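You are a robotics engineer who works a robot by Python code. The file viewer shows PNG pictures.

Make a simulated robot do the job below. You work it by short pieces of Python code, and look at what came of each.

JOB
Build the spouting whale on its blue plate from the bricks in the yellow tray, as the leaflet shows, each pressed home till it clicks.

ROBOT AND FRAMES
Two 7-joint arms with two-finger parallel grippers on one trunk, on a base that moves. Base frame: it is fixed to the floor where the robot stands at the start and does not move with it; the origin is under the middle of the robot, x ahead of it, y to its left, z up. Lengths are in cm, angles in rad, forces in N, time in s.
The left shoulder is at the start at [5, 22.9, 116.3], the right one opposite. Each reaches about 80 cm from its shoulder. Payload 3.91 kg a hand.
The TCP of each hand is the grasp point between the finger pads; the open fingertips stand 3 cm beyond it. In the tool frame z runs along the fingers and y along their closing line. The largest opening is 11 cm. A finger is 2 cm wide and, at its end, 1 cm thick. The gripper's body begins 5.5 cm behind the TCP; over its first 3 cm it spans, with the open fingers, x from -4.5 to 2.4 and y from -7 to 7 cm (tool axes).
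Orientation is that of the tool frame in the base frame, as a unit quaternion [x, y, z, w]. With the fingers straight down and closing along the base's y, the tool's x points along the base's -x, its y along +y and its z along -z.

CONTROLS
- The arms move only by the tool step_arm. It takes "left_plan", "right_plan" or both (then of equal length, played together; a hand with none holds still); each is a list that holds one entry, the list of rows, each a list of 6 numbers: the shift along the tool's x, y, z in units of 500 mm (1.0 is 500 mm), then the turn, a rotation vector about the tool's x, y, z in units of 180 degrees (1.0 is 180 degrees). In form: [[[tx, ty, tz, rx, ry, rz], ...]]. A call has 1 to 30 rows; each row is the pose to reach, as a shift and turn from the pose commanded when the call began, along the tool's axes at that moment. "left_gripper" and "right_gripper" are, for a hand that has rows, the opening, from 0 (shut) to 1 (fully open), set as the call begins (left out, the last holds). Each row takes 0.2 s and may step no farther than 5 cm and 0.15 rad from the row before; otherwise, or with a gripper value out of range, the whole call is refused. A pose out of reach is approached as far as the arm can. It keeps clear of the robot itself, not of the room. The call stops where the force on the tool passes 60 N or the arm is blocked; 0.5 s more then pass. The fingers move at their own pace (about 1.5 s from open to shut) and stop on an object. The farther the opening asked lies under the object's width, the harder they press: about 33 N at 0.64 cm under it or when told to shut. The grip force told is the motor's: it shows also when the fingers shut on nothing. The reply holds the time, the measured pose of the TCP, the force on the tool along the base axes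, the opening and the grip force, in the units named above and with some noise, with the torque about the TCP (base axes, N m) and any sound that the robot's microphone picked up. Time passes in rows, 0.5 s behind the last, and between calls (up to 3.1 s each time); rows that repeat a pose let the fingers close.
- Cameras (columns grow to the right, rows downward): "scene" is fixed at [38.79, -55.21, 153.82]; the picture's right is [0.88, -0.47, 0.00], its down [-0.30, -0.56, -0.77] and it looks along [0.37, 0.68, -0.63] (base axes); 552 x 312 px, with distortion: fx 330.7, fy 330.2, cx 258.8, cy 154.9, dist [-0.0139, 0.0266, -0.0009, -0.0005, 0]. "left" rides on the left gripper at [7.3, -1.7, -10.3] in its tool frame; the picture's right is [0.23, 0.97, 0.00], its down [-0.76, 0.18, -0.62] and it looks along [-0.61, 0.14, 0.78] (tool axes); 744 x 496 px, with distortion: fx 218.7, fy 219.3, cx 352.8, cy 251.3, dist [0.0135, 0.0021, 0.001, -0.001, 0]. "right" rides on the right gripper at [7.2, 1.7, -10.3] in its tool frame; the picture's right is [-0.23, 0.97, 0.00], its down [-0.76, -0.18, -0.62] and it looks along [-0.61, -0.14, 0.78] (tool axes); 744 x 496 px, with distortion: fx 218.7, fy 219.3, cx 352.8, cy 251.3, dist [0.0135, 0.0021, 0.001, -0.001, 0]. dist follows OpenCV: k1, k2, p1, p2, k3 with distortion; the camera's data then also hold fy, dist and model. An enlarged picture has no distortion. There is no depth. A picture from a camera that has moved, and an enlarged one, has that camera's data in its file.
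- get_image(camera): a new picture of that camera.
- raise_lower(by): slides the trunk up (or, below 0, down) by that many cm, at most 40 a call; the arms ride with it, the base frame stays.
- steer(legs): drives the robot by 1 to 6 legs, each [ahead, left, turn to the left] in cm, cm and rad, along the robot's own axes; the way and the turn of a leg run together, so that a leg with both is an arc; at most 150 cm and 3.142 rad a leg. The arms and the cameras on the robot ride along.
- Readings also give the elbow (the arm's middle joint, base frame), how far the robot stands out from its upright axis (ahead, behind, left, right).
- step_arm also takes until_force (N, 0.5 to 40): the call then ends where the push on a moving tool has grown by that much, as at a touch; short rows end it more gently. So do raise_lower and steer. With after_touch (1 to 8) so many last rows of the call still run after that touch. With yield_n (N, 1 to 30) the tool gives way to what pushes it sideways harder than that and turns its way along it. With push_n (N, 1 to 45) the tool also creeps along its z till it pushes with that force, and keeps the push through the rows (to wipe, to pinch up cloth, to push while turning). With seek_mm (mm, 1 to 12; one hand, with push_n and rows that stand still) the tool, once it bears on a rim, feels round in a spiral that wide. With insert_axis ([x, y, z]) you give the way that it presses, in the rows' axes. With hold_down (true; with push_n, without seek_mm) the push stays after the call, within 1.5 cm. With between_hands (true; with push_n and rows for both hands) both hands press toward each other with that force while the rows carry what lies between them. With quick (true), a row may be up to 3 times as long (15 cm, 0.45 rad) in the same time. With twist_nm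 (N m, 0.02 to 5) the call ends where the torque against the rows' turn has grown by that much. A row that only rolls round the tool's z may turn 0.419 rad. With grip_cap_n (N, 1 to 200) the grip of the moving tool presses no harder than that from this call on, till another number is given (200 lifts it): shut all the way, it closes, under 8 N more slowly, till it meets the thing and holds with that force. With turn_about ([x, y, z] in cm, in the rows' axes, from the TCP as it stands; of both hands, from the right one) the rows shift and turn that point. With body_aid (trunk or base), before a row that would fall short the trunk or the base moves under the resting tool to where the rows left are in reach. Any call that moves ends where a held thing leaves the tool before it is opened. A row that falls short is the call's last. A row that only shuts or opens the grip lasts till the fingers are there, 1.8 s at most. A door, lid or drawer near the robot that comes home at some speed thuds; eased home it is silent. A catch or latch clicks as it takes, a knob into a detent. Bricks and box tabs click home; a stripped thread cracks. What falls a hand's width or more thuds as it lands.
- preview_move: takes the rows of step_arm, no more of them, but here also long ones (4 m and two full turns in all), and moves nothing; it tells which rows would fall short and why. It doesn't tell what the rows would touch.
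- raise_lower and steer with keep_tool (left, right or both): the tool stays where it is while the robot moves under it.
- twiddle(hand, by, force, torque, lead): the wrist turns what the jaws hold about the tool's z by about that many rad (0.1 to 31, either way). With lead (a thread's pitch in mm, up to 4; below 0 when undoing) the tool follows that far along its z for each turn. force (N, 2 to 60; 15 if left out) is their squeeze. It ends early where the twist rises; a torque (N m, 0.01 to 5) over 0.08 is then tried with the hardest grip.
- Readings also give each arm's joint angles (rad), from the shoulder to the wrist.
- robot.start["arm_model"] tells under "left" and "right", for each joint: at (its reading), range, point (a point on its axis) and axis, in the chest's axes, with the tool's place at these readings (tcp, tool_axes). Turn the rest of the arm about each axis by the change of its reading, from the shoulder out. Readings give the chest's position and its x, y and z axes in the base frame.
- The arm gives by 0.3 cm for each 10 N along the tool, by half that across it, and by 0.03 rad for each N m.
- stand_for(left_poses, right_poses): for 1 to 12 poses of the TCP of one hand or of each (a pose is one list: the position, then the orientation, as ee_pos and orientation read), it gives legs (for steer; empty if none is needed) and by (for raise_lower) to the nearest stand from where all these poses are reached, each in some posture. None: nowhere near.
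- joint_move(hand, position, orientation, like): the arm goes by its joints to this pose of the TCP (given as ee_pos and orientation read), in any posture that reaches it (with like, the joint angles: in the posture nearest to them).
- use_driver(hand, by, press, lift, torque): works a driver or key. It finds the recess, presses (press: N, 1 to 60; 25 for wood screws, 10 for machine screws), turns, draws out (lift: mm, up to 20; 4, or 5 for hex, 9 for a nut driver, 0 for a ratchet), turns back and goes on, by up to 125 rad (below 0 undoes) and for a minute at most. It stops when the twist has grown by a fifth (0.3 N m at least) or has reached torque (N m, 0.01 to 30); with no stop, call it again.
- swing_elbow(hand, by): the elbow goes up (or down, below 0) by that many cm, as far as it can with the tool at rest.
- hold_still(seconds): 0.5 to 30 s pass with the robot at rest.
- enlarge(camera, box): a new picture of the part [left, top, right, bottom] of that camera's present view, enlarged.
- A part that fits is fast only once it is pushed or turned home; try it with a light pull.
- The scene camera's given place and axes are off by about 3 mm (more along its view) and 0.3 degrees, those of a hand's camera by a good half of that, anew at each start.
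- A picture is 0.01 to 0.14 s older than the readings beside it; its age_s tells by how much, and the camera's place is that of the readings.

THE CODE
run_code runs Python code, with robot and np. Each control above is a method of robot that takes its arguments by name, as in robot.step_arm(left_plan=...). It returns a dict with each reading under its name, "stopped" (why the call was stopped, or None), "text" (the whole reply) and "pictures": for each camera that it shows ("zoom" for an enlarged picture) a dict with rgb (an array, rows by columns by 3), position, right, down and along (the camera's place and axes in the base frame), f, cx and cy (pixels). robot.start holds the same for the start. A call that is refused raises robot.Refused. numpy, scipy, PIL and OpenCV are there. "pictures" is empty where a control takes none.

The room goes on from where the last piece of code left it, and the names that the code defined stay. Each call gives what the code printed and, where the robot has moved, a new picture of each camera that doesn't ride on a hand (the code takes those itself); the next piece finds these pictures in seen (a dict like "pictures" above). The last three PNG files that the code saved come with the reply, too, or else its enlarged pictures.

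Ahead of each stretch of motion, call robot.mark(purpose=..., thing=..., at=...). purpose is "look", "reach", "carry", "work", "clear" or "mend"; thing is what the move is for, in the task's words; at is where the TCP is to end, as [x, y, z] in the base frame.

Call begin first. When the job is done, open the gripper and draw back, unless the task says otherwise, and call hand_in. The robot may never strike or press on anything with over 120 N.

Request:
begin()

```text
The code runs in /workdir/runs/start0.
clock: 0.0
left_ee_pos: [38.15, 29.27, 113.42]
left_orientation: [0.0, 1.0, 0.0, 0.001]
left_contact_force: [1.2, 0.3, -0.6]
left_torque: [0.02, 0.0, 0.04]
left_width: 11.02
left_grasp_force: 0.1
left_joint angles: [-0.391, 2.213, 0.637, 1.958, 2.171, -1.485, 0.688]
left_elbow: [14.13, 47.05, 133.84]
right_ee_pos: [40.82, -8.58, 115.94]
right_orientation: [0.0, 1.0, -0.001, 0.0]
right_contact_force: [-0.8, -0.7, 0.2]
right_torque: [-0.02, 0.03, 0.0]
right_width: 11.0
right_grasp_force: 0.1
right_joint angles: [1.737, 0.442, -1.168, 1.719, -1.332, 2.011, -1.778]
right_elbow: [33.29, -34.51, 121.85]
trunk travel left (down, up): [-38.3, 12.0]
robot x, y, heading: [0.41, -0.18, 0.001]
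stands out: [45.3, 29.5, 54.5, 41.2]
chest position: [-0.0, 0.03, 116.27]
chest axes: [[1.0, 0.0, 0.0], [0.0, 1.0, 0.0], [0.0, 0.0, 1.0]]
at 0 s; pictures: scene
```

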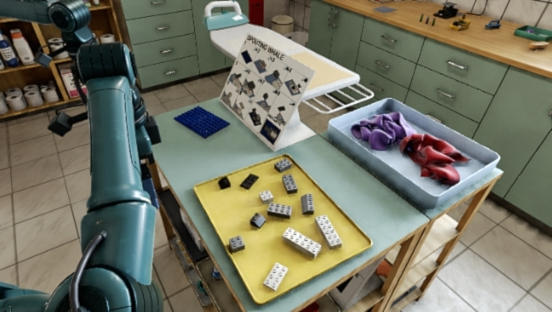

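```python
from PIL import Image
import json
def save(p,name): Image.fromarray(np.asarray(p['rgb']).astype(np.uint8)).save(name)
print(robot.start.keys())
print({k:v for k,v in robot.start['pictures']['scene'].items() if k!='rgb'})
print(robot.start['arm_model'])
z1=robot.enlarge(camera='scene',box=[210,25,330,155])
print(z1['text'])
print({k:(v if k!='rgb' else v.shape) for k,v in z1['pictures']['zoom'].items()})
save(z1['pictures']['zoom'],'leaf.png')
z2=robot.enlarge(camera='scene',box=[185,145,380,310]);save(z2['pictures']['zoom'],'tray.png')
z3=robot.enlarge(camera='scene',box=[165,95,240,145]);save(z3['pictures']['zoom'],'plate.png')
```

```text
dict_keys(['stopped', 'text', 'clock', 'left_ee_pos', 'left_orientation', 'left_contact_force', 'left_torque', 'left_width', 'left_grasp_force', 'left_joint angles', 'left_elbow', 'right_ee_pos', 'right_orientation', 'right_contact_force', 'right_torque', 'right_width', 'right_grasp_force', 'right_joint angles', 'right_elbow', 'trunk travel left (down, up)', 'robot x, y, heading', 'stands out', 'chest position', 'chest axes', 'pictures', 'arm_model'])
{'position': array([ 38.79, -55.21, 153.82]), 'right': array([ 0.8806, -0.4739,  0.    ]), 'down': array([-0.3   , -0.5573, -0.7742]), 'along': array([ 0.3669,  0.6817, -0.6329]), 'f': 330.7, 'cx': 258.8, 'cy': 154.9, 'fy': 330.2, 'dist': array([-0.0139,  0.0266, -0.0009, -0.0005,  0.    ]), 'model': 'radial', 'age_s': 0.027}
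{'left': {'at': [-0.3913, 2.21255, 0.63652, 1.95774, 2.17049, -1.48528, 0.68801], 'range': [[-1.15192, 2.96706], [-0.40143, 2.56563], [-2.56563, 2.56563], [0.03491, 2.51327], [-2.86234, 2.86234], [-2.00713, 2.00713], [-3.00197, 3.00197]], 'point': [[5.0, 16.46, 0.0], [5.0, 22.9, 0.0], [7.12, 30.35, 5.15], [13.93, 47.02, 17.42], [22.44, 42.17, 17.73], [38.16, 29.28, 15.99], [38.16, 29.29, 10.49]], 'axis': [[0.0, -1.0, 0.0], [0.9244, 0.0, -0.3813], [-0.2282, -0.8011, -0.5533], [0.3038, 0.4814, -0.8222], [-0.7705, 0.6318, 0.0852], [-0.6341, -0.7733, -0.0006], [-0.0006, -0.0003, 1.0]], 'slides': [False, False, False, False, False, False, False], 'tcp': [38.17, 29.29, -3.01], 'tool_axes': [[-1.0, -0.0012, -0.0006], [-0.0012, 1.0, 0.0003], [0.0006, 0.0003, -1.0]]}, 'right': {'at': [1.7359, 0.44122, -1.16675, 1.7195, -1.33204, 2.00992, -1.77919], 'range': [[-1.15192, 2.96706], [-0.40143, 2.56563], [-2.56563, 2.56563], [0.03491, 2.51327], [-2.86234, 2.86234], [-2.00713, 2.00713], [-3.00197, 3.00197]], 'point': [[5.0, -16.46, 0.0], [5.0, -22.9, 0.0], [13.3, -26.87, 1.38], [33.3, -34.48, 5.51], [36.95, -26.57, 10.02], [40.77, -8.51, 18.7], [40.77, -8.51, 13.2]], 'axis': [[0.0, -1.0, 0.0], [0.1644, 0.0, -0.9864], [0.8919, -0.4271, 0.1486], [-0.3167, -0.3554, 0.8794], [0.1871, 0.8855, 0.4253], [-0.9784, 0.2067, 0.0001], [0.0, 0.0001, -1.0]], 'slides': [False, False, False, False, False, False, False], 'tcp': [40.77, -8.51, -0.3], 'tool_axes': [[-1.0, -0.0002, 0.0], [-0.0002, 1.0, 0.0001], [0.0, 0.0001, -1.0]]}}
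2.41 times; it has an f, cx and cy of its own
{'position': array([ 38.79, -55.21, 153.82]), 'right': array([ 0.8806, -0.4739,  0.    ]), 'down': array([-0.3   , -0.5573, -0.7742]), 'along': array([ 0.3669,  0.6817, -0.6329]), 'f': 798.5, 'cx': 248.7, 'cy': 314.2, 'age_s': 0.027, 'rgb': (315, 552, 3)}
at 0 s; pictures: leaf.png, tray.png, plate.png
```

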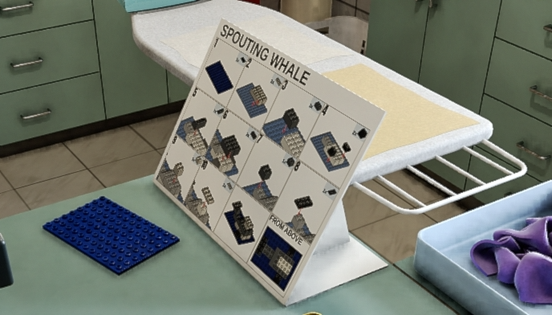

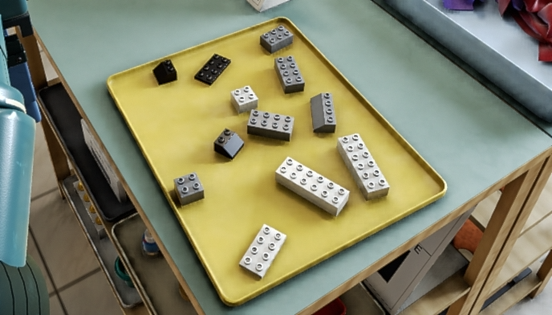

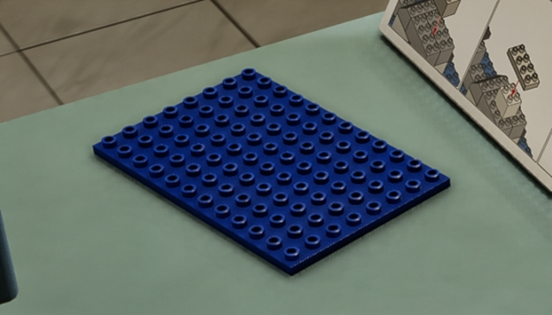

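```python
L=robot.get_image(camera='left');R=robot.get_image(camera='right')
save(L['pictures']['left'],'l.png');save(R['pictures']['right'],'r.png')
for p in (L['pictures']['left'],R['pictures']['right']): print({k:v for k,v in p.items() if k!='rgb'})
```

```text
{'position': array([ 30.9 ,  27.55, 123.8 ]), 'right': array([-0.2266,  0.974 ,  0.0011]), 'down': array([0.762 , 0.1767, 0.623 ]), 'along': array([ 0.6066,  0.1421, -0.7823]), 'f': 218.7, 'cx': 352.8, 'cy': 251.3, 'fy': 219.3, 'dist': array([ 0.0135,  0.0021,  0.001 , -0.001 ,  0.    ]), 'model': 'radial', 'age_s': 0.043}
{'position': array([ 33.52,  -6.85, 126.3 ]), 'right': array([ 2.269e-01,  9.739e-01, -4.000e-04]), 'down': array([ 0.7617, -0.1771,  0.6233]), 'along': array([ 0.6069, -0.1417, -0.782 ]), 'f': 218.7, 'cx': 352.8, 'cy': 251.3, 'fy': 219.3, 'dist': array([ 0.0135,  0.0021,  0.001 , -0.001 ,  0.    ]), 'model': 'radial', 'age_s': 0.044}
at 0 s; pictures: l.png, r.png
```

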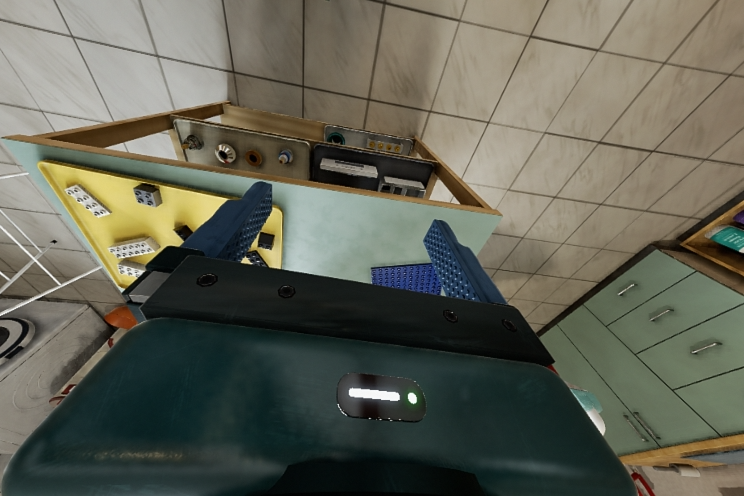

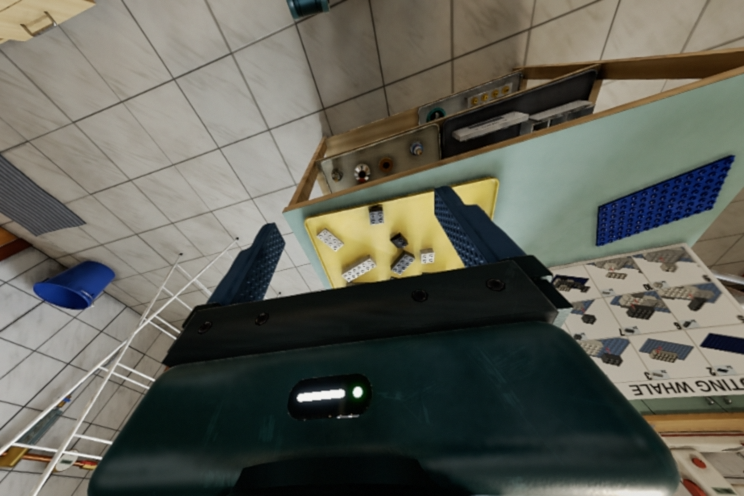

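```python
import cv2
from scipy.spatial.transform import Rotation as Rot
def ray(p,u,v):
    fx=p['f'];fy=p.get('fy',fx)
    if 'dist' in p and p['dist'] is not None:
        K=np.array([[fx,0,p['cx']],[0,fy,p['cy']],[0,0,1]])
        x,y=cv2.undistortPoints(np.array([[[u,v]]],float),K,np.array(p['dist'],float))[0,0]
    else: x=(u-p['cx'])/fx;y=(v-p['cy'])/fy
    d=x*np.array(p['right'])+y*np.array(p['down'])+np.array(p['along'])
    return np.array(p['position'],float),d/np.linalg.norm(d)
def onz(p,u,v,z):
    o,d=ray(p,u,v);return o+d*(z-o[2])/d[2]
def proj(p,P):
    P=np.asarray(P,float);sh=P.shape[:-1];Q=P.reshape(-1,3)-np.array(p['position'])
    z=Q@np.array(p['along']);x=Q@np.array(p['right'])/z;y=Q@np.array(p['down'])/z
    if 'dist' in p and p['dist'] is not None:
        k1,k2,p1,p2,k3=p['dist'];r=x*x+y*y;c=1+k1*r+k2*r*r+k3*r**3
        x,y=x*c+2*p1*x*y+p2*(r+2*x*x),y*c+p1*(r+2*y*y)+2*p2*x*y
    return np.stack([p['f']*x+p['cx'],p.get('fy',p['f'])*y+p['cy']],-1).reshape(sh+(2,))
def tri(obs):
    A=np.zeros((3,3));b=np.zeros(3);rs=[]
    for p,u,v in obs:
        o,d=ray(p,u,v);M=np.eye(3)-np.outer(d,d);A+=M;b+=M@o;rs.append((M,o))
    X=np.linalg.solve(A,b);return X,[float(np.linalg.norm(M@(X-o))) for M,o in rs]
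def zoom(cam,box): return robot.enlarge(camera=cam,box=[float(b) for b in box])['pictures']['zoom']
S0=robot.start['pictures']['scene'];L0=L['pictures']['left'];R0=R['pictures']['right']
Z1=z1['pictures']['zoom'];Z2=z2['pictures']['zoom'];Z3=z3['pictures']['zoom']
ZR=zoom('right',[580,140,744,260]);save(ZR,'zr.png')
ZRl=zoom('right',[540,235,744,410]);save(ZRl,'zrl.png')
print({k:v for k,v in ZR.items() if k!='rgb'},ZR['rgb'].shape)
ZL=zoom('scene',[215,30,307,82]);save(ZL,'zl.png')
```

```text
{'position': array([ 33.52,  -6.85, 126.3 ]), 'right': array([ 2.269e-01,  9.739e-01, -4.000e-04]), 'down': array([ 0.7617, -0.1771,  0.6233]), 'along': array([ 0.6069, -0.1417, -0.782 ]), 'f': 929.6, 'cx': -839.5, 'cy': 464.7, 'age_s': 0.044} (500, 744, 3)
at 0 s; pictures: zr.png, zrl.png, zl.png
```

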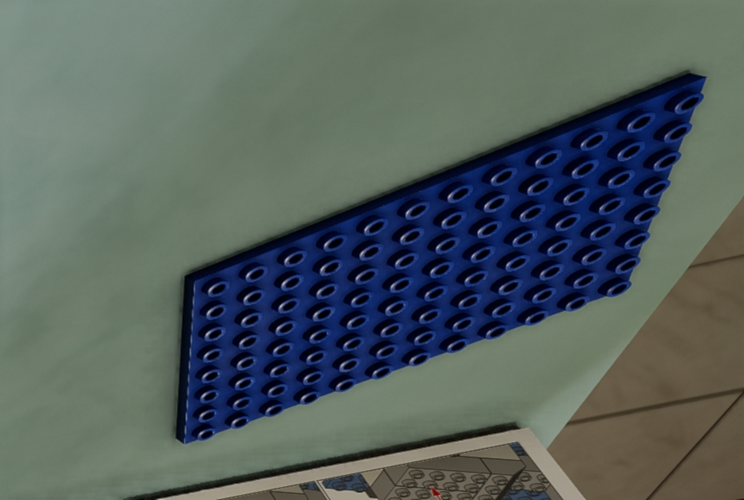

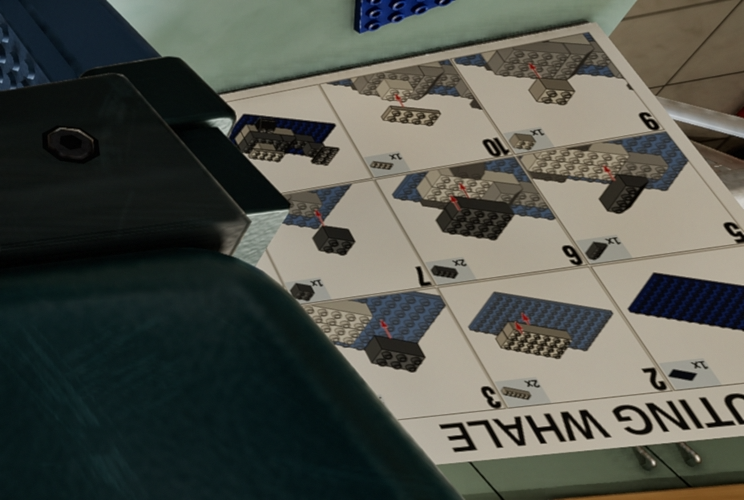

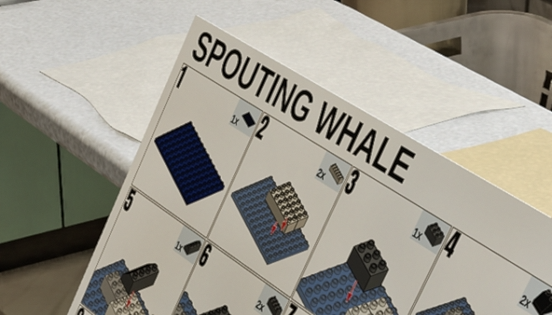

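```python
pr=[((291,252),(218,289)),((109,141),(689,103)),((248,72),(619,289)),((434,174),(206,435))]
C=[]
for a,b in pr:
    X,e=tri([(Z3,*a),(ZR,*b)]);C.append(X);print(X.round(2),np.round(e,2))
print(np.linalg.norm(C[1]-C[0])/11,np.linalg.norm(C[3]-C[0])/7)
# leaflet corners
print(tri([(Z1,153,181),(ZRl,596,22)]))
print(tri([(ZL,352,180),(ZRl,494,396)]))
print(tri([(ZL,130,199),(ZRl,735,234)]))
print(tri([(ZL,262,126),(ZRl,656,378)]))
print(tri([(ZL,205,254),(ZRl,572,255)]))
```

```text
[68.2  41.22 82.72] [0.23 0.23]
[62.33 57.53 82.89] [0.19 0.19]
[72.96 61.45 82.78] [0.17 0.17]
[79.13 45.31 82.35] [0.25 0.25]
1.5759677611137546 1.6683838520564882
(array([83.53354175, 64.36498071, 81.69394826]), [0.2741766725325794, 0.27417667253259775])
(array([ 98.38101792,  44.11343359, 104.418054  ]), [0.17407848027459089, 0.17407848027457287])
(array([92.06111966, 63.11910818, 97.16295359]), [0.1750451323443977, 0.17504513234438565])
(array([ 97.40668631,  53.88775789, 104.51302085]), [0.1415583058457601, 0.14155830584575355])
(array([92.83745232, 53.26495537, 97.00465013]), [0.15504202749151366, 0.15504202749148766])
at 0 s; pictures: none, as the robot has not moved
```

```python
Pts=np.array([[83.53,64.36,81.69],[98.38,44.11,104.42],[92.06,63.12,97.16],[97.41,53.89,104.51],[92.84,53.26,97.0]])
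c0=Pts.mean(0);n=np.linalg.svd(Pts-c0)[2][2];print(n,(Pts-c0)@n)
def onpl(p,u,v,c0=c0,n=n):
    o,d=ray(p,u,v);return o+d*((c0-o)@n)/(d@n)
TL,TR,BR,BL=[onpl(Z1,*q) for q in [(222,19),(384,110),(285,305),(153,181)]]
print(TL,TR,BR,BL,np.linalg.norm(TR-TL),np.linalg.norm(BL-TL))
def leafgrid(u0,u1,v0,v1,W,H):
    u,v=np.meshgrid(np.linspace(u0,u1,W),np.linspace(v0,v1,H));u=u[...,None];v=v[...,None]
    return TL*(1-u)*(1-v)+TR*u*(1-v)+BR*u*v+BL*(1-u)*v
def rect(cam,base,G,pad=2):
    q=proj(base,G[[0,0,-1,-1],[0,-1,0,-1]])
    Hh,Ww=base['rgb'].shape[:2]
    box=[max(0,q[:,0].min()-pad),max(0,q[:,1].min()-pad),min(Ww,q[:,0].max()+pad),min(Hh,q[:,1].max()+pad)]
    z=zoom(cam,box);m=proj(z,G).astype(np.float32)
    return cv2.remap(z['rgb'],m[...,0],m[...,1],cv2.INTER_CUBIC),z
rows=[]
for j in range(4):
    r=[]
    for i in range(4):
        im,z=rect('scene',S0,leafgrid(i/4,(i+1)/4,j/4,(j+1)/4,400,310));r.append(im)
    rows.append(np.hstack(r))
M=np.vstack(rows);Image.fromarray(M).save('leafM.png');print(z['f'])
```

```text
[ 0.87014821  0.09759989 -0.48302831] [ 0.10987999  0.07594969 -0.0612276   0.14296028 -0.26756236]
[ 98.0344658   64.18414908 108.01092496] [102.13999765  24.28541831 107.34493822] [87.18847092 23.40162075 80.23202893] [83.41633706 63.94409777 81.62868761] 40.11493047545344 30.162389822967665
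2829.0
at 0 s; pictures: leafM.png
```

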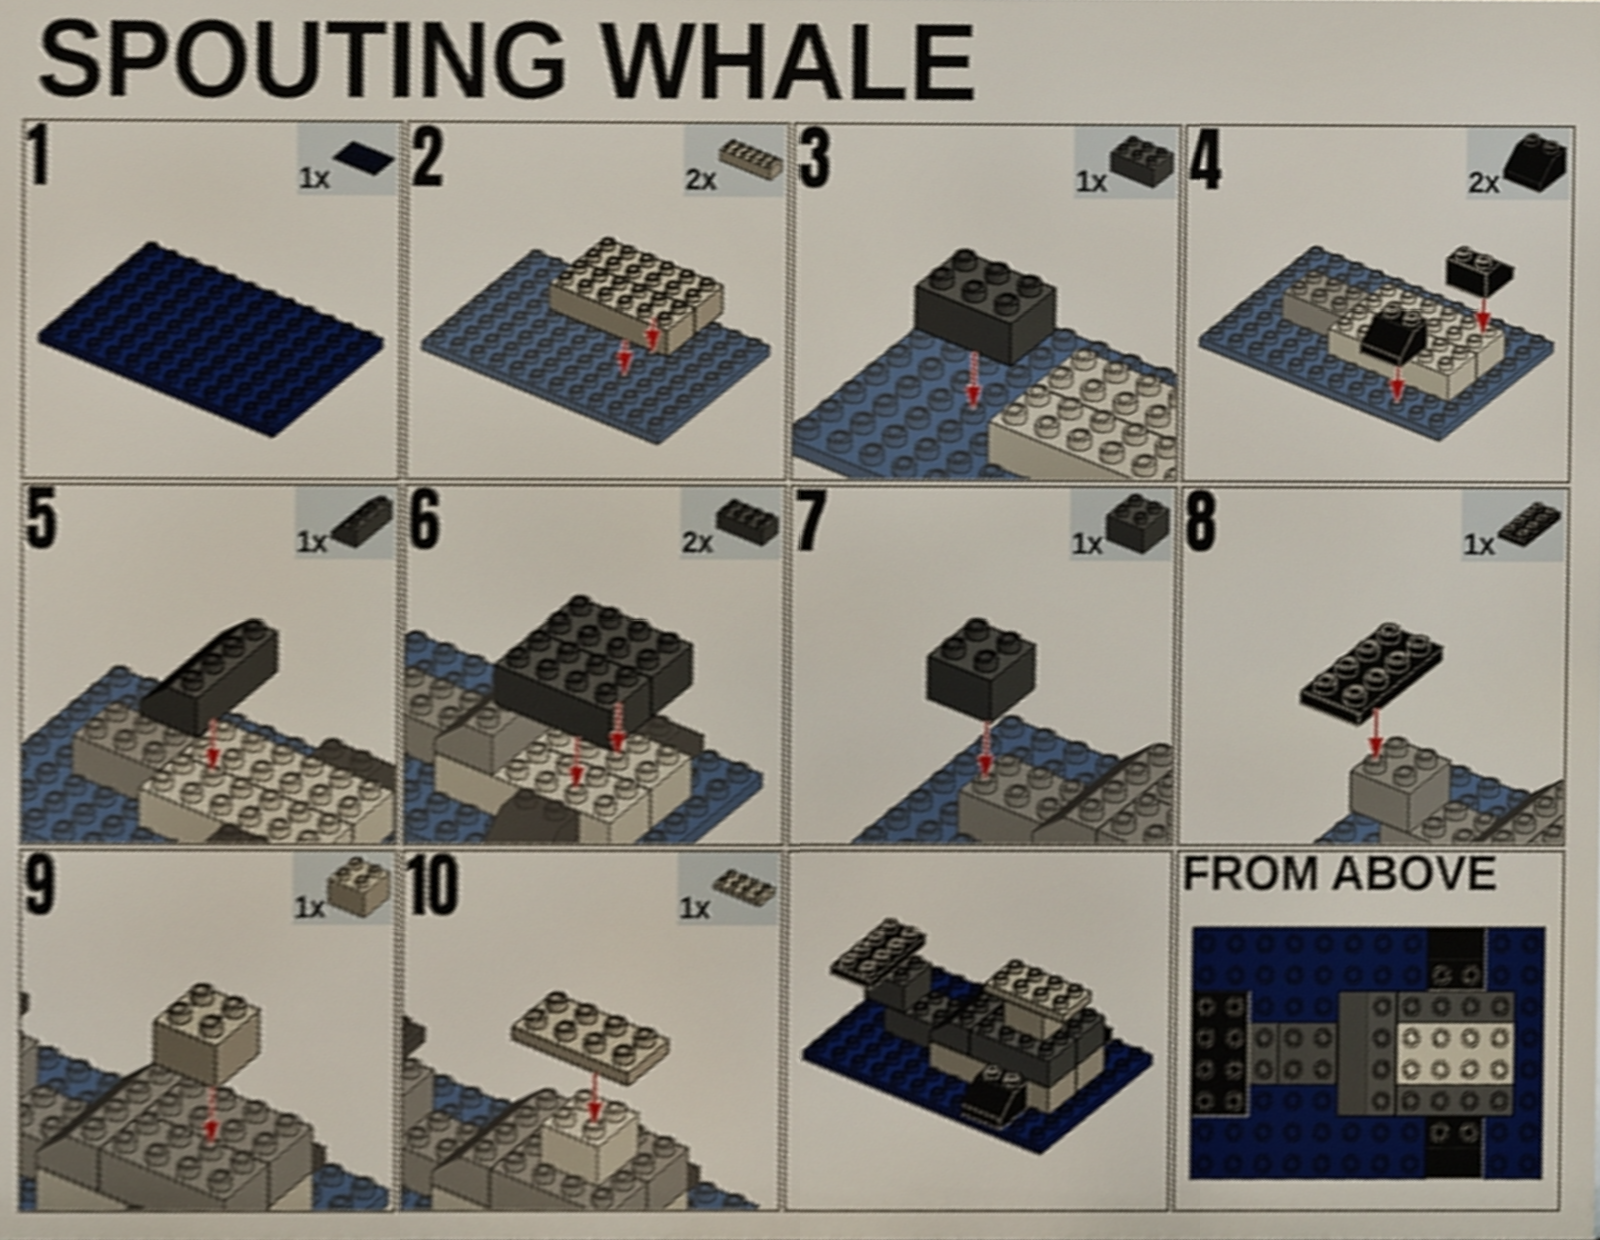

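```python
def panel(i,j,cam='scene',base=None,s=700):
    u0=(22+i*387)/1600;u1=u0+387/1600;v0=(120+j*364)/1240;v1=v0+364/1240
    im,z=rect(cam,base or S0,leafgrid(u0,u1,v0,v1,s,int(s*364/387)),pad=1)
    return (255*(im/255.)**0.7).astype(np.uint8)
Image.fromarray(np.vstack([np.hstack([panel(2,1),panel(3,1)]),np.hstack([panel(0,2),panel(1,2)])])).save('p1.png')
Image.fromarray(np.vstack([np.hstack([panel(2,2),panel(3,2)]),np.hstack([panel(3,0),panel(1,1)])])).save('p2.png')
```

```text
at 0 s; pictures: p1.png, p2.png
```

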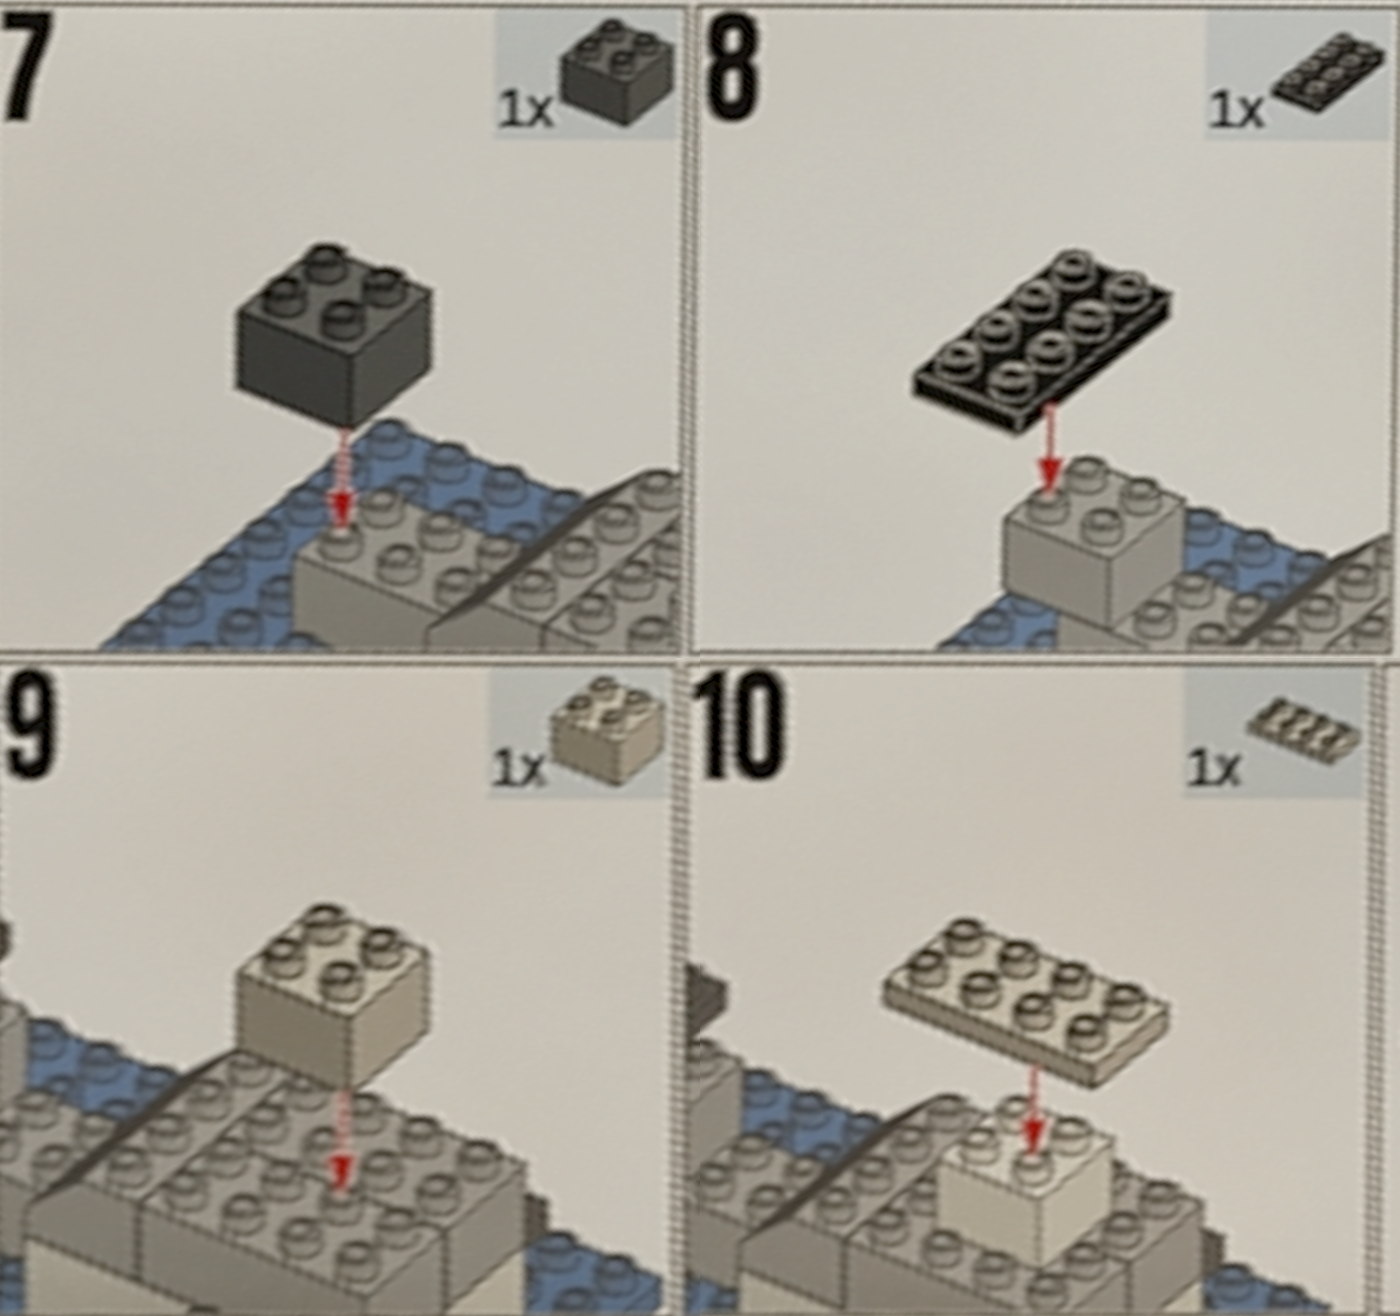

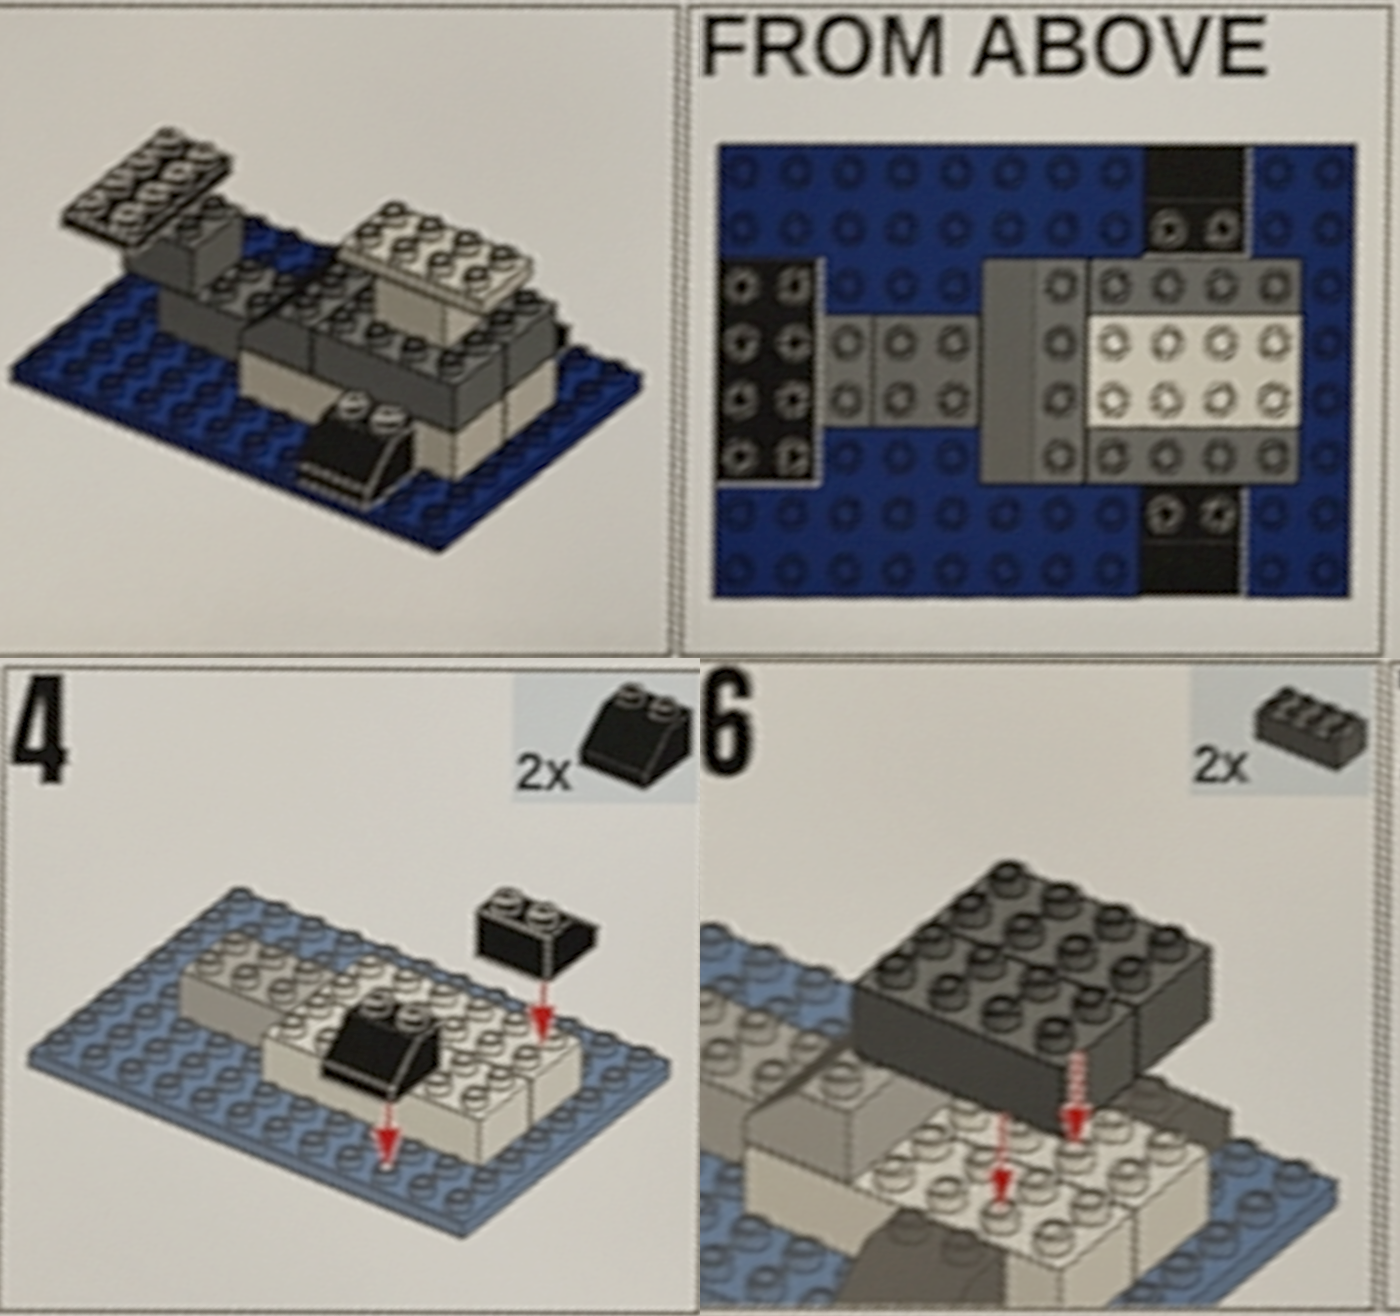

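```python
ZT1=zoom('scene',[258,205,350,295]);save(ZT1,'a.png')
ZT2=zoom('right',[300,190,445,290]);save(ZT2,'b.png')
ZT3=zoom('left',[40,160,215,285]);save(ZT3,'c.png')
for q in [(153,117),(250,311),(430,221),(218,99)]: print(onz(S0,*q,81.6).round(1))
print(onz(R0,284,212,81.6),onz(L0,502,217,81.6))
```

```text
[54.6 63.9 81.6]
[ 53.3 -24.2  81.6]
[108.7 -25.6  81.6]
[83.3 64.9 81.6]
[ 53.50175705 -27.64445887  81.6       ] [46.93031735 64.81063959 81.6       ]
at 0 s; pictures: a.png, b.png, c.png
```

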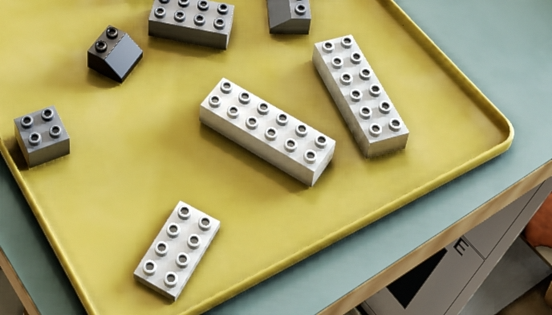

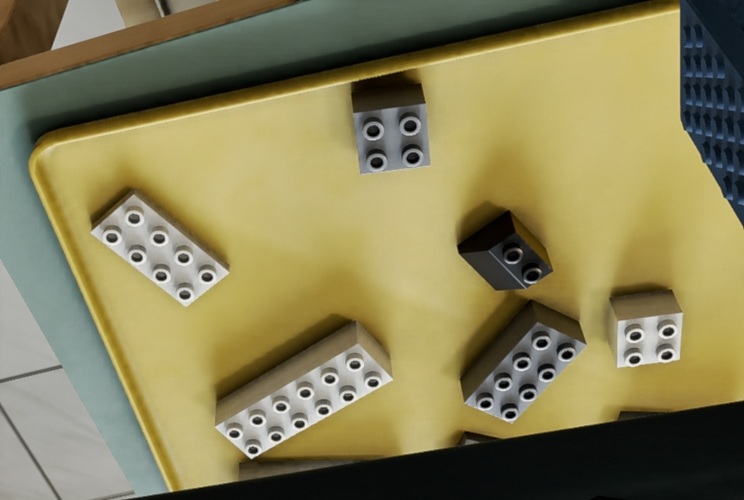

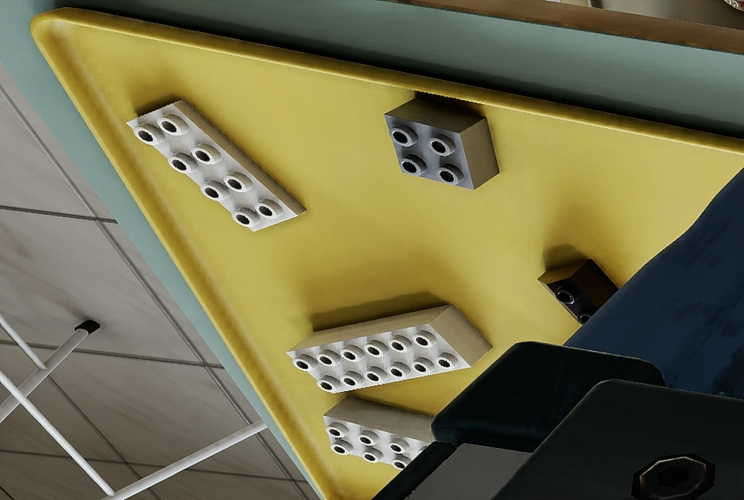

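```python
obs={'wp_a':[(150,267),(134,216),(171,125)],'wp_b':[(205,223),(185,294),(244,217)],
'w6_a':[(215,101),(355,362),(424,340)],'w6_b':[(321,141),(254,450),(327,385)],
'g2_a':[(27,121),(410,125),(439,146)],'g2_b':[(55,131),(377,161),(410,166)]}
for k,(a,b,c) in obs.items():
    X,e=tri([(ZT1,*a),(ZT2,*b),(ZT3,*c)]);print(k,X.round(2),np.round(e,2),tri([(ZT2,*b),(ZT3,*c)])[0].round(2))
def ortho_grid(x0,x1,y0,y1,z,s):
    # picture: up=+x, left=+y
    X,Y=np.meshgrid(x1-np.arange(int(round((x1-x0)*s)))/s,y1-np.arange(int(round((y1-y0)*s)))/s,indexing='ij')
    return np.stack([X,Y,np.full_like(X,z)],-1)
rows=[]
for x in (80,65,50):
    rows.append(np.hstack([rect('scene',S0,ortho_grid(x,x+15,y,y+17,84.0,25))[0] for y in (8,-9,-26)]))
OT=np.vstack(rows);Image.fromarray(OT).save('ot.png')
```

```text
wp_a [ 60.26 -20.16  82.49] [0.35 0.35 0.05] [ 60.21 -19.9   82.84]
wp_b [ 65.25 -19.08  82.5 ] [0.4  0.42 0.04] [ 65.19 -18.83  82.86]
w6_a [ 70.72 -11.43  83.75] [0.36 0.32 0.06] [ 70.64 -11.24  84.06]
w6_b [ 75.63 -18.04  83.81] [0.43 0.42 0.04] [ 75.46 -17.75  84.22]
g2_a [57.55 -6.57 83.92] [0.35 0.34 0.02] [57.58 -6.44 84.17]
g2_b [59.01 -8.3  83.91] [0.38 0.36 0.04] [59.02 -8.13 84.2 ]
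at 0 s; pictures: ot.png
```

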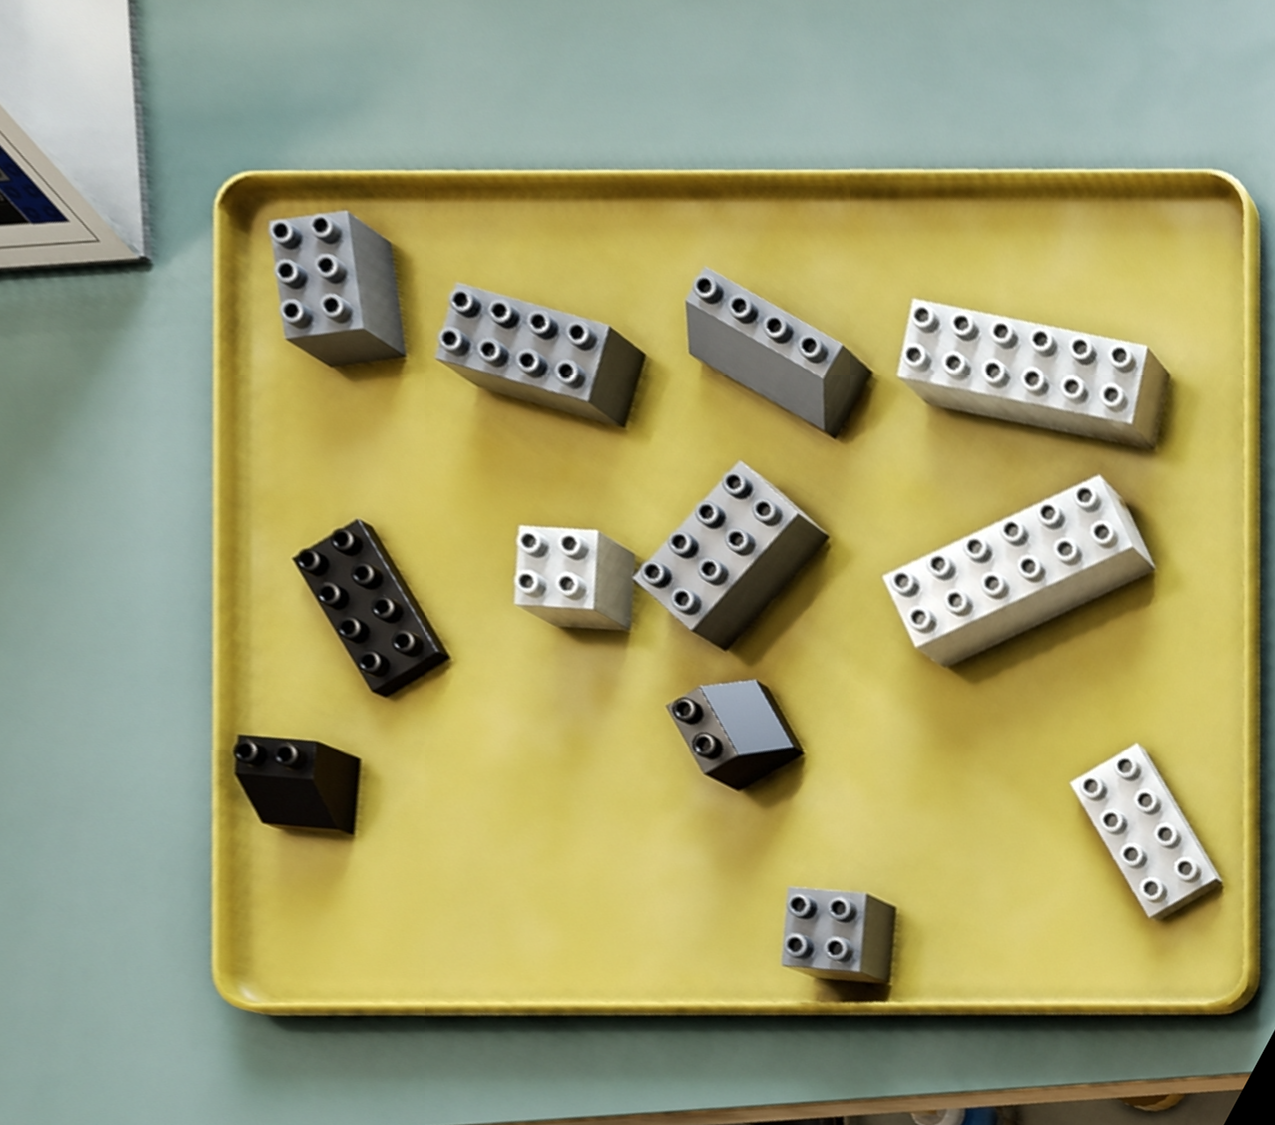

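```python
for z in (0,15,30): print(z,onz(R0,295,18,z).round(1),onz(R0,328,10,z).round(1))
save(zoom('right',[200,0,440,100]),'a.png')
def Rdown(psi):
    # psi: turn about base z from the start orientation
    return Rot.from_euler('z',psi)*Rot.from_quat([0,1,0,0])
def pose7(p,psi): return [float(v) for v in p]+[float(v) for v in Rdown(psi).as_quat()]
pts=[(72.7,-15.1,85.5),(80.8,-15.7,85.5),(84.2,12.7,85.5),(81,-5,85.5),(58,-7.7,85.5),(62.7,-19.5,85),(68,59,89),(77,49,86),(73,45,90),(67.5,45,86)]
for hand in('right','left'):
    try: print(hand,robot.stand_for(**{hand+'_poses':[pose7(p,0) for p in pts]}))
    except Exception as e: print(e)
```

```text
0 [ 11.6 -25.2   0. ] [ 12.4 -11.8   0. ]
15 [ 14.2 -23.   15. ] [ 14.9 -11.2  15. ]
30 [ 16.8 -20.8  30. ] [ 17.5 -10.6  30. ]
right {'stopped': None, 'text': 'legs: [[15.0, 22.5, 0.0], [0.0, 0.0, 1.047]]\nby: -10.0', 'legs': [[15.0, 22.5, 0.0], [0.0, 0.0, 1.047]], 'by': -10.0, 'pictures': {}}
left {'stopped': None, 'text': 'legs: [[15.0, 7.5, 0.0], [0.0, 0.0, -1.047]]\nby: -10.0', 'legs': [[15.0, 7.5, 0.0], [0.0, 0.0, -1.047]], 'by': -10.0, 'pictures': {}}
at 0 s; pictures: scene, a.png
```

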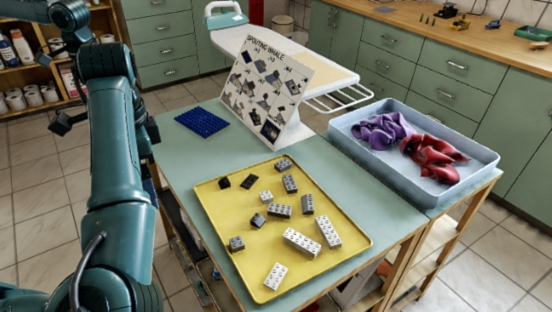

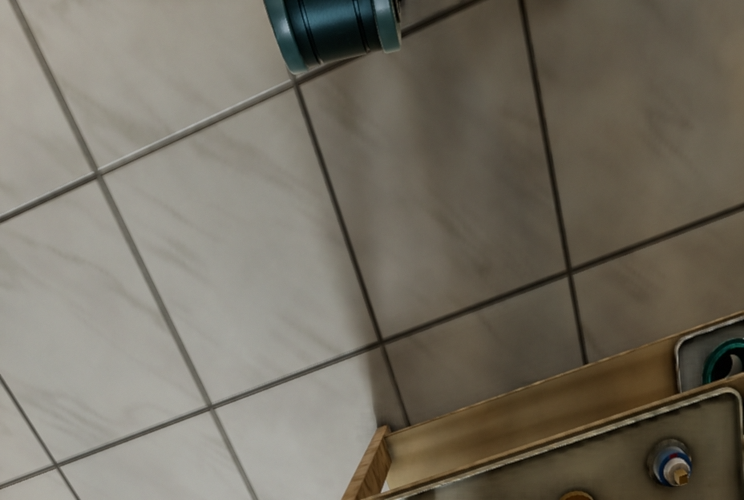

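```python
from scipy.optimize import least_squares
AM=robot.start['arm_model']
def fk(q,hand='left'):
    m=AM[hand];Rr=np.eye(3);t=np.zeros(3);P=[]
    for i in range(7):
        a=np.array(m['axis'][i]);p=np.array(m['point'][i]);P.append(Rr@p+t)
        Ri=Rot.from_rotvec(a/np.linalg.norm(a)*(q[i]-m['at'][i])).as_matrix()
        t=t+Rr@(p-Ri@p);Rr=Rr@Ri
    return Rr@np.array(m['tcp'])+t,Rr@np.array(m['tool_axes']).T,np.array(P)
RG=np.array(AM['left']['range'])
def ik(p,Rm,q0,base,w=0.02):
    Rb=Rot.from_euler('z',base[2]).as_matrix();pc=Rb.T@(np.array(p)-[base[0],base[1],base[3]]);Rc=Rb.T@Rm
    mid=RG.mean(1);hw=(RG[:,1]-RG[:,0])/2
    def f(q):
        t,Rr,_=fk(q);return np.r_[(t-pc),30*Rot.from_matrix(Rr@Rc.T).as_rotvec(),w*(q-q0),0.02*((q-mid)/hw)**3]
    s=least_squares(f,np.clip(q0,RG[:,0]+1e-3,RG[:,1]-1e-3),bounds=(RG[:,0],RG[:,1]))
    return s.x,np.linalg.norm(s.fun[:6]),Rb@fk(s.x)[2][3]+[base[0],base[1],base[3]]
for hd in (-0.5,-0.8):
    sh=Rot.from_euler('z',hd).apply([5,22.9,0]);base=(35-sh[0],15-sh[1],hd,116.3);print(base)
    for name,q in (('now',np.array(AM['left']['at'])),('nat',np.array([1.3,0.8,1.2,1.2,1.3,-1.5,0])),('nat2',np.array([1.3,0.8,-1.2,1.2,1.3,-1.5,0]))):
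        print(name)
        for p in [(60,-5,105)]+pts:
            q,e,el=ik(p,Rdown(0).as_matrix(),q,base);print(p,q.round(2),round(e,2),el.round(0))
```

```text
(np.float64(19.633242356511886), np.float64(-2.699512974268515), -0.5, 116.3)
now
(60, -5, 105) [-0.69  2.46  0.82  2.14  2.1  -1.17  1.59] 0.0 [ 59.  23. 135.]
(72.7, -15.1, 85.5) [-1.15  2.57  0.72  1.73  1.87 -0.82  1.41] 8.21 [ 65.  17. 126.]
(80.8, -15.7, 85.5) [-1.15  2.57  0.68  1.55  1.99 -0.82  1.19] 10.77 [ 65.  17. 126.]
(84.2, 12.7, 85.5) [-1.15  2.35  0.34  1.32  2.25 -0.84  0.57] 0.0 [ 64.  24. 124.]
(81, -5, 85.5) [-1.15  2.57  0.52  1.48  2.12 -0.8   1.01] 4.11 [ 65.  17. 126.]
(58, -7.7, 85.5) [-1.15  2.57  0.7   2.14  1.55 -0.82  1.92] 2.79 [ 65.  17. 126.]
(62.7, -19.5, 85) [-1.15  2.57  0.81  1.96  1.72 -0.82  1.71] 11.02 [ 64.  17. 126.]
(68, 59, 89) [-1.06  1.18  1.13  0.99  1.39 -1.5  -0.43] 0.0 [ 42.  45. 111.]
(77, 49, 86) [-0.68  1.39  0.51  1.02  1.54 -1.35 -0.15] 0.0 [ 48.  43. 112.]
(73, 45, 90) [-0.74  1.15  0.92  1.41  1.24 -1.65  0.02] 0.0 [ 43.  44. 107.]
(67.5, 45, 86) [-0.77  0.93  0.97  1.59  1.13 -1.66 -0.  ] 0.0 [ 38.  43. 103.]
nat
(60, -5, 105) [ 1.31  0.77 -0.99  2.14  1.62 -2.01  1.83] 0.0 [ 65.  22. 111.]
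(72.7, -15.1, 85.5) [ 1.19  0.49 -1.35  1.38  1.24 -1.54  1.35] 0.0 [ 64.  14. 106.]
(80.8, -15.7, 85.5) [ 1.27  0.36 -1.37  0.92  1.29 -1.48  1.05] 0.0 [ 64.   9. 108.]
(84.2, 12.7, 85.5) [ 1.16  1.08 -1.34  1.32  1.42 -1.39  0.73] 0.0 [ 61.  31. 110.]
(81, -5, 85.5) [ 1.24  0.7  -1.41  1.27  1.35 -1.45  1.06] 0.0 [ 65.  20. 109.]
(58, -7.7, 85.5) [ 1.16  0.75 -1.51  2.08  1.2  -1.52  1.83] 0.0 [ 64.  22. 107.]
(62.7, -19.5, 85) [ 1.25  0.39 -1.53  1.57  1.27 -1.49  1.69] 0.0 [ 64.  10. 107.]
(68, 59, 89) [ 1.49  1.88 -1.87  0.99  1.81 -1.27 -0.44] 0.0 [ 43.  45. 116.]
(77, 49, 86) [ 1.36  1.63 -1.83  1.02  1.84 -1.18 -0.17] 0.0 [ 50.  42. 116.]
(73, 45, 90) [ 1.3   1.84 -1.64  1.41  1.7  -1.26  0.06] 0.0 [ 44.  45. 118.]
(67.5, 45, 86) [ 1.22  1.95 -1.75  1.59  1.71 -1.06  0.09] 0.0 [ 41.  45. 119.]
nat2
(60, -5, 105) [ 1.67  0.86 -1.41  2.14  1.75 -1.74  1.79] 0.0 [ 65.  24. 119.]
(72.7, -15.1, 85.5) [ 1.36  0.51 -1.63  1.38  1.42 -1.38  1.39] 0.0 [ 65.  13. 110.]
(80.8, -15.7, 85.5) [ 1.36  0.37 -1.58  0.92  1.46 -1.39  1.07] 0.0 [ 65.   9. 110.]
(84.2, 12.7, 85.5) [ 1.29  1.09 -1.54  1.32  1.5  -1.33  0.74] 0.0 [ 61.  31. 112.]
(81, -5, 85.5) [ 1.33  0.71 -1.56  1.27  1.44 -1.38  1.07] 0.0 [ 65.  20. 110.]
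(58, -7.7, 85.5) [ 1.25  0.75 -1.62  2.08  1.23 -1.46  1.85] 0.0 [ 64.  21. 109.]
(62.7, -19.5, 85) [ 1.3   0.39 -1.6   1.57  1.32 -1.44  1.7 ] 0.0 [ 65.  10. 108.]
(68, 59, 89) [ 1.5   1.88 -1.87  0.99  1.8  -1.28 -0.43] 0.0 [ 43.  45. 116.]
(77, 49, 86) [ 1.37  1.63 -1.83  1.02  1.84 -1.19 -0.17] 0.0 [ 50.  42. 116.]
(73, 45, 90) [ 1.31  1.84 -1.64  1.41  1.69 -1.27  0.06] 0.0 [ 44.  45. 118.]
(67.5, 45, 86) [ 1.22  1.95 -1.75  1.59  1.71 -1.07  0.09] 0.0 [ 41.  45. 119.]
(np.float64(15.089011971665101), np.float64(2.6321968104475246), -0.8, 116.3)
now
(60, -5, 105) [-0.5   2.23  0.55  2.14  2.05 -1.24  1.62] 0.0 [ 60.  24. 133.]
(72.7, -15.1, 85.5) [-1.15  2.57  0.48  1.49  2.14 -0.79  1.29] 2.33 [ 64.   8. 125.]
(80.8, -15.7, 85.5) [-1.15  2.57  0.4   1.3   2.32 -0.8   1.03] 5.39 [ 64.   8. 125.]
(84.2, 12.7, 85.5) [-0.97  2.03  0.19  1.32  2.14 -0.89  0.62] 0.0 [ 64.  25. 123.]
(81, -5, 85.5) [-1.15  2.56  0.16  1.27  2.58 -0.76  0.74] 0.0 [ 64.   9. 125.]
(58, -7.7, 85.5) [-1.05  2.51  0.44  2.08  1.62 -0.7   1.97] 0.0 [ 64.  11. 127.]
(62.7, -19.5, 85) [-1.15  2.57  0.64  1.75  1.87 -0.8   1.7 ] 4.57 [ 64.   8. 126.]
(68, 59, 89) [-1.15  0.89  1.41  0.99  1.26 -1.57 -0.45] 0.0 [ 42.  44. 109.]
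(77, 49, 86) [-0.8   1.03  1.12  1.02  1.13 -1.58 -0.2 ] 0.0 [ 48.  41. 106.]
(73, 45, 90) [-0.84  0.87  1.29  1.41  1.07 -1.79 -0.04] 0.0 [ 44.  42. 103.]
(67.5, 45, 86) [-0.84  0.66  1.28  1.59  1.01 -1.76 -0.06] 0.0 [ 38.  42. 100.]
nat
(60, -5, 105) [ 1.18  1.05 -0.83  2.14  1.62 -2.01  1.83] 0.0 [ 65.  22. 111.]
(72.7, -15.1, 85.5) [ 1.09  0.76 -1.18  1.38  1.23 -1.54  1.35] 0.0 [ 64.  14. 106.]
(80.8, -15.7, 85.5) [ 1.2   0.64 -1.22  0.92  1.26 -1.49  1.05] 0.0 [ 64.   9. 108.]
(84.2, 12.7, 85.5) [ 0.99  1.37 -1.25  1.32  1.52 -1.31  0.74] 0.0 [ 61.  31. 112.]
(81, -5, 85.5) [ 1.16  0.99 -1.31  1.27  1.38 -1.42  1.06] 0.0 [ 65.  20. 109.]
(58, -7.7, 85.5) [ 1.06  1.03 -1.39  2.08  1.22 -1.48  1.84] 0.0 [ 64.  21. 108.]
(62.7, -19.5, 85) [ 1.19  0.67 -1.42  1.57  1.28 -1.48  1.69] 0.0 [ 64.  10. 107.]
(68, 59, 89) [ 1.66  2.21 -1.87  0.99  1.65 -1.35 -0.42] 0.0 [ 42.  45. 114.]
(77, 49, 86) [ 1.68  1.96 -2.03  1.02  1.73 -1.24 -0.16] 0.0 [ 49.  43. 114.]
(73, 45, 90) [ 1.49  2.14 -1.79  1.41  1.66 -1.29  0.06] 0.0 [ 44.  45. 117.]
(67.5, 45, 86) [ 1.42  2.25 -1.92  1.59  1.67 -1.1   0.09] 0.0 [ 41.  45. 118.]
nat2
(60, -5, 105) [ 1.59  1.15 -1.32  2.14  1.72 -1.79  1.8 ] 0.0 [ 65.  24. 117.]
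(72.7, -15.1, 85.5) [ 1.3   0.8  -1.52  1.38  1.41 -1.39  1.39] 0.0 [ 65.  14. 110.]
(80.8, -15.7, 85.5) [ 1.32  0.66 -1.49  0.92  1.45 -1.39  1.07] 0.0 [ 65.   9. 110.]
(84.2, 12.7, 85.5) [ 1.18  1.38 -1.48  1.32  1.57 -1.27  0.74] 0.0 [ 62.  31. 113.]
(81, -5, 85.5) [ 1.27  1.   -1.49  1.27  1.47 -1.36  1.07] 0.0 [ 65.  20. 111.]
(58, -7.7, 85.5) [ 1.18  1.03 -1.53  2.08  1.26 -1.42  1.86] 0.0 [ 65.  21. 110.]
(62.7, -19.5, 85) [ 1.26  0.68 -1.52  1.57  1.33 -1.43  1.7 ] 0.0 [ 65.  10. 109.]
(68, 59, 89) [ 1.64  2.2  -1.87  0.99  1.67 -1.35 -0.42] 0.0 [ 42.  45. 114.]
(77, 49, 86) [ 1.66  1.96 -2.03  1.02  1.74 -1.24 -0.16] 0.0 [ 49.  43. 114.]
(73, 45, 90) [ 1.48  2.14 -1.79  1.41  1.67 -1.28  0.06] 0.0 [ 44.  45. 117.]
(67.5, 45, 86) [ 1.41  2.25 -1.92  1.59  1.68 -1.09  0.09] 0.0 [ 41.  45. 119.]
at 0 s; pictures: none, as the robot has not moved
```

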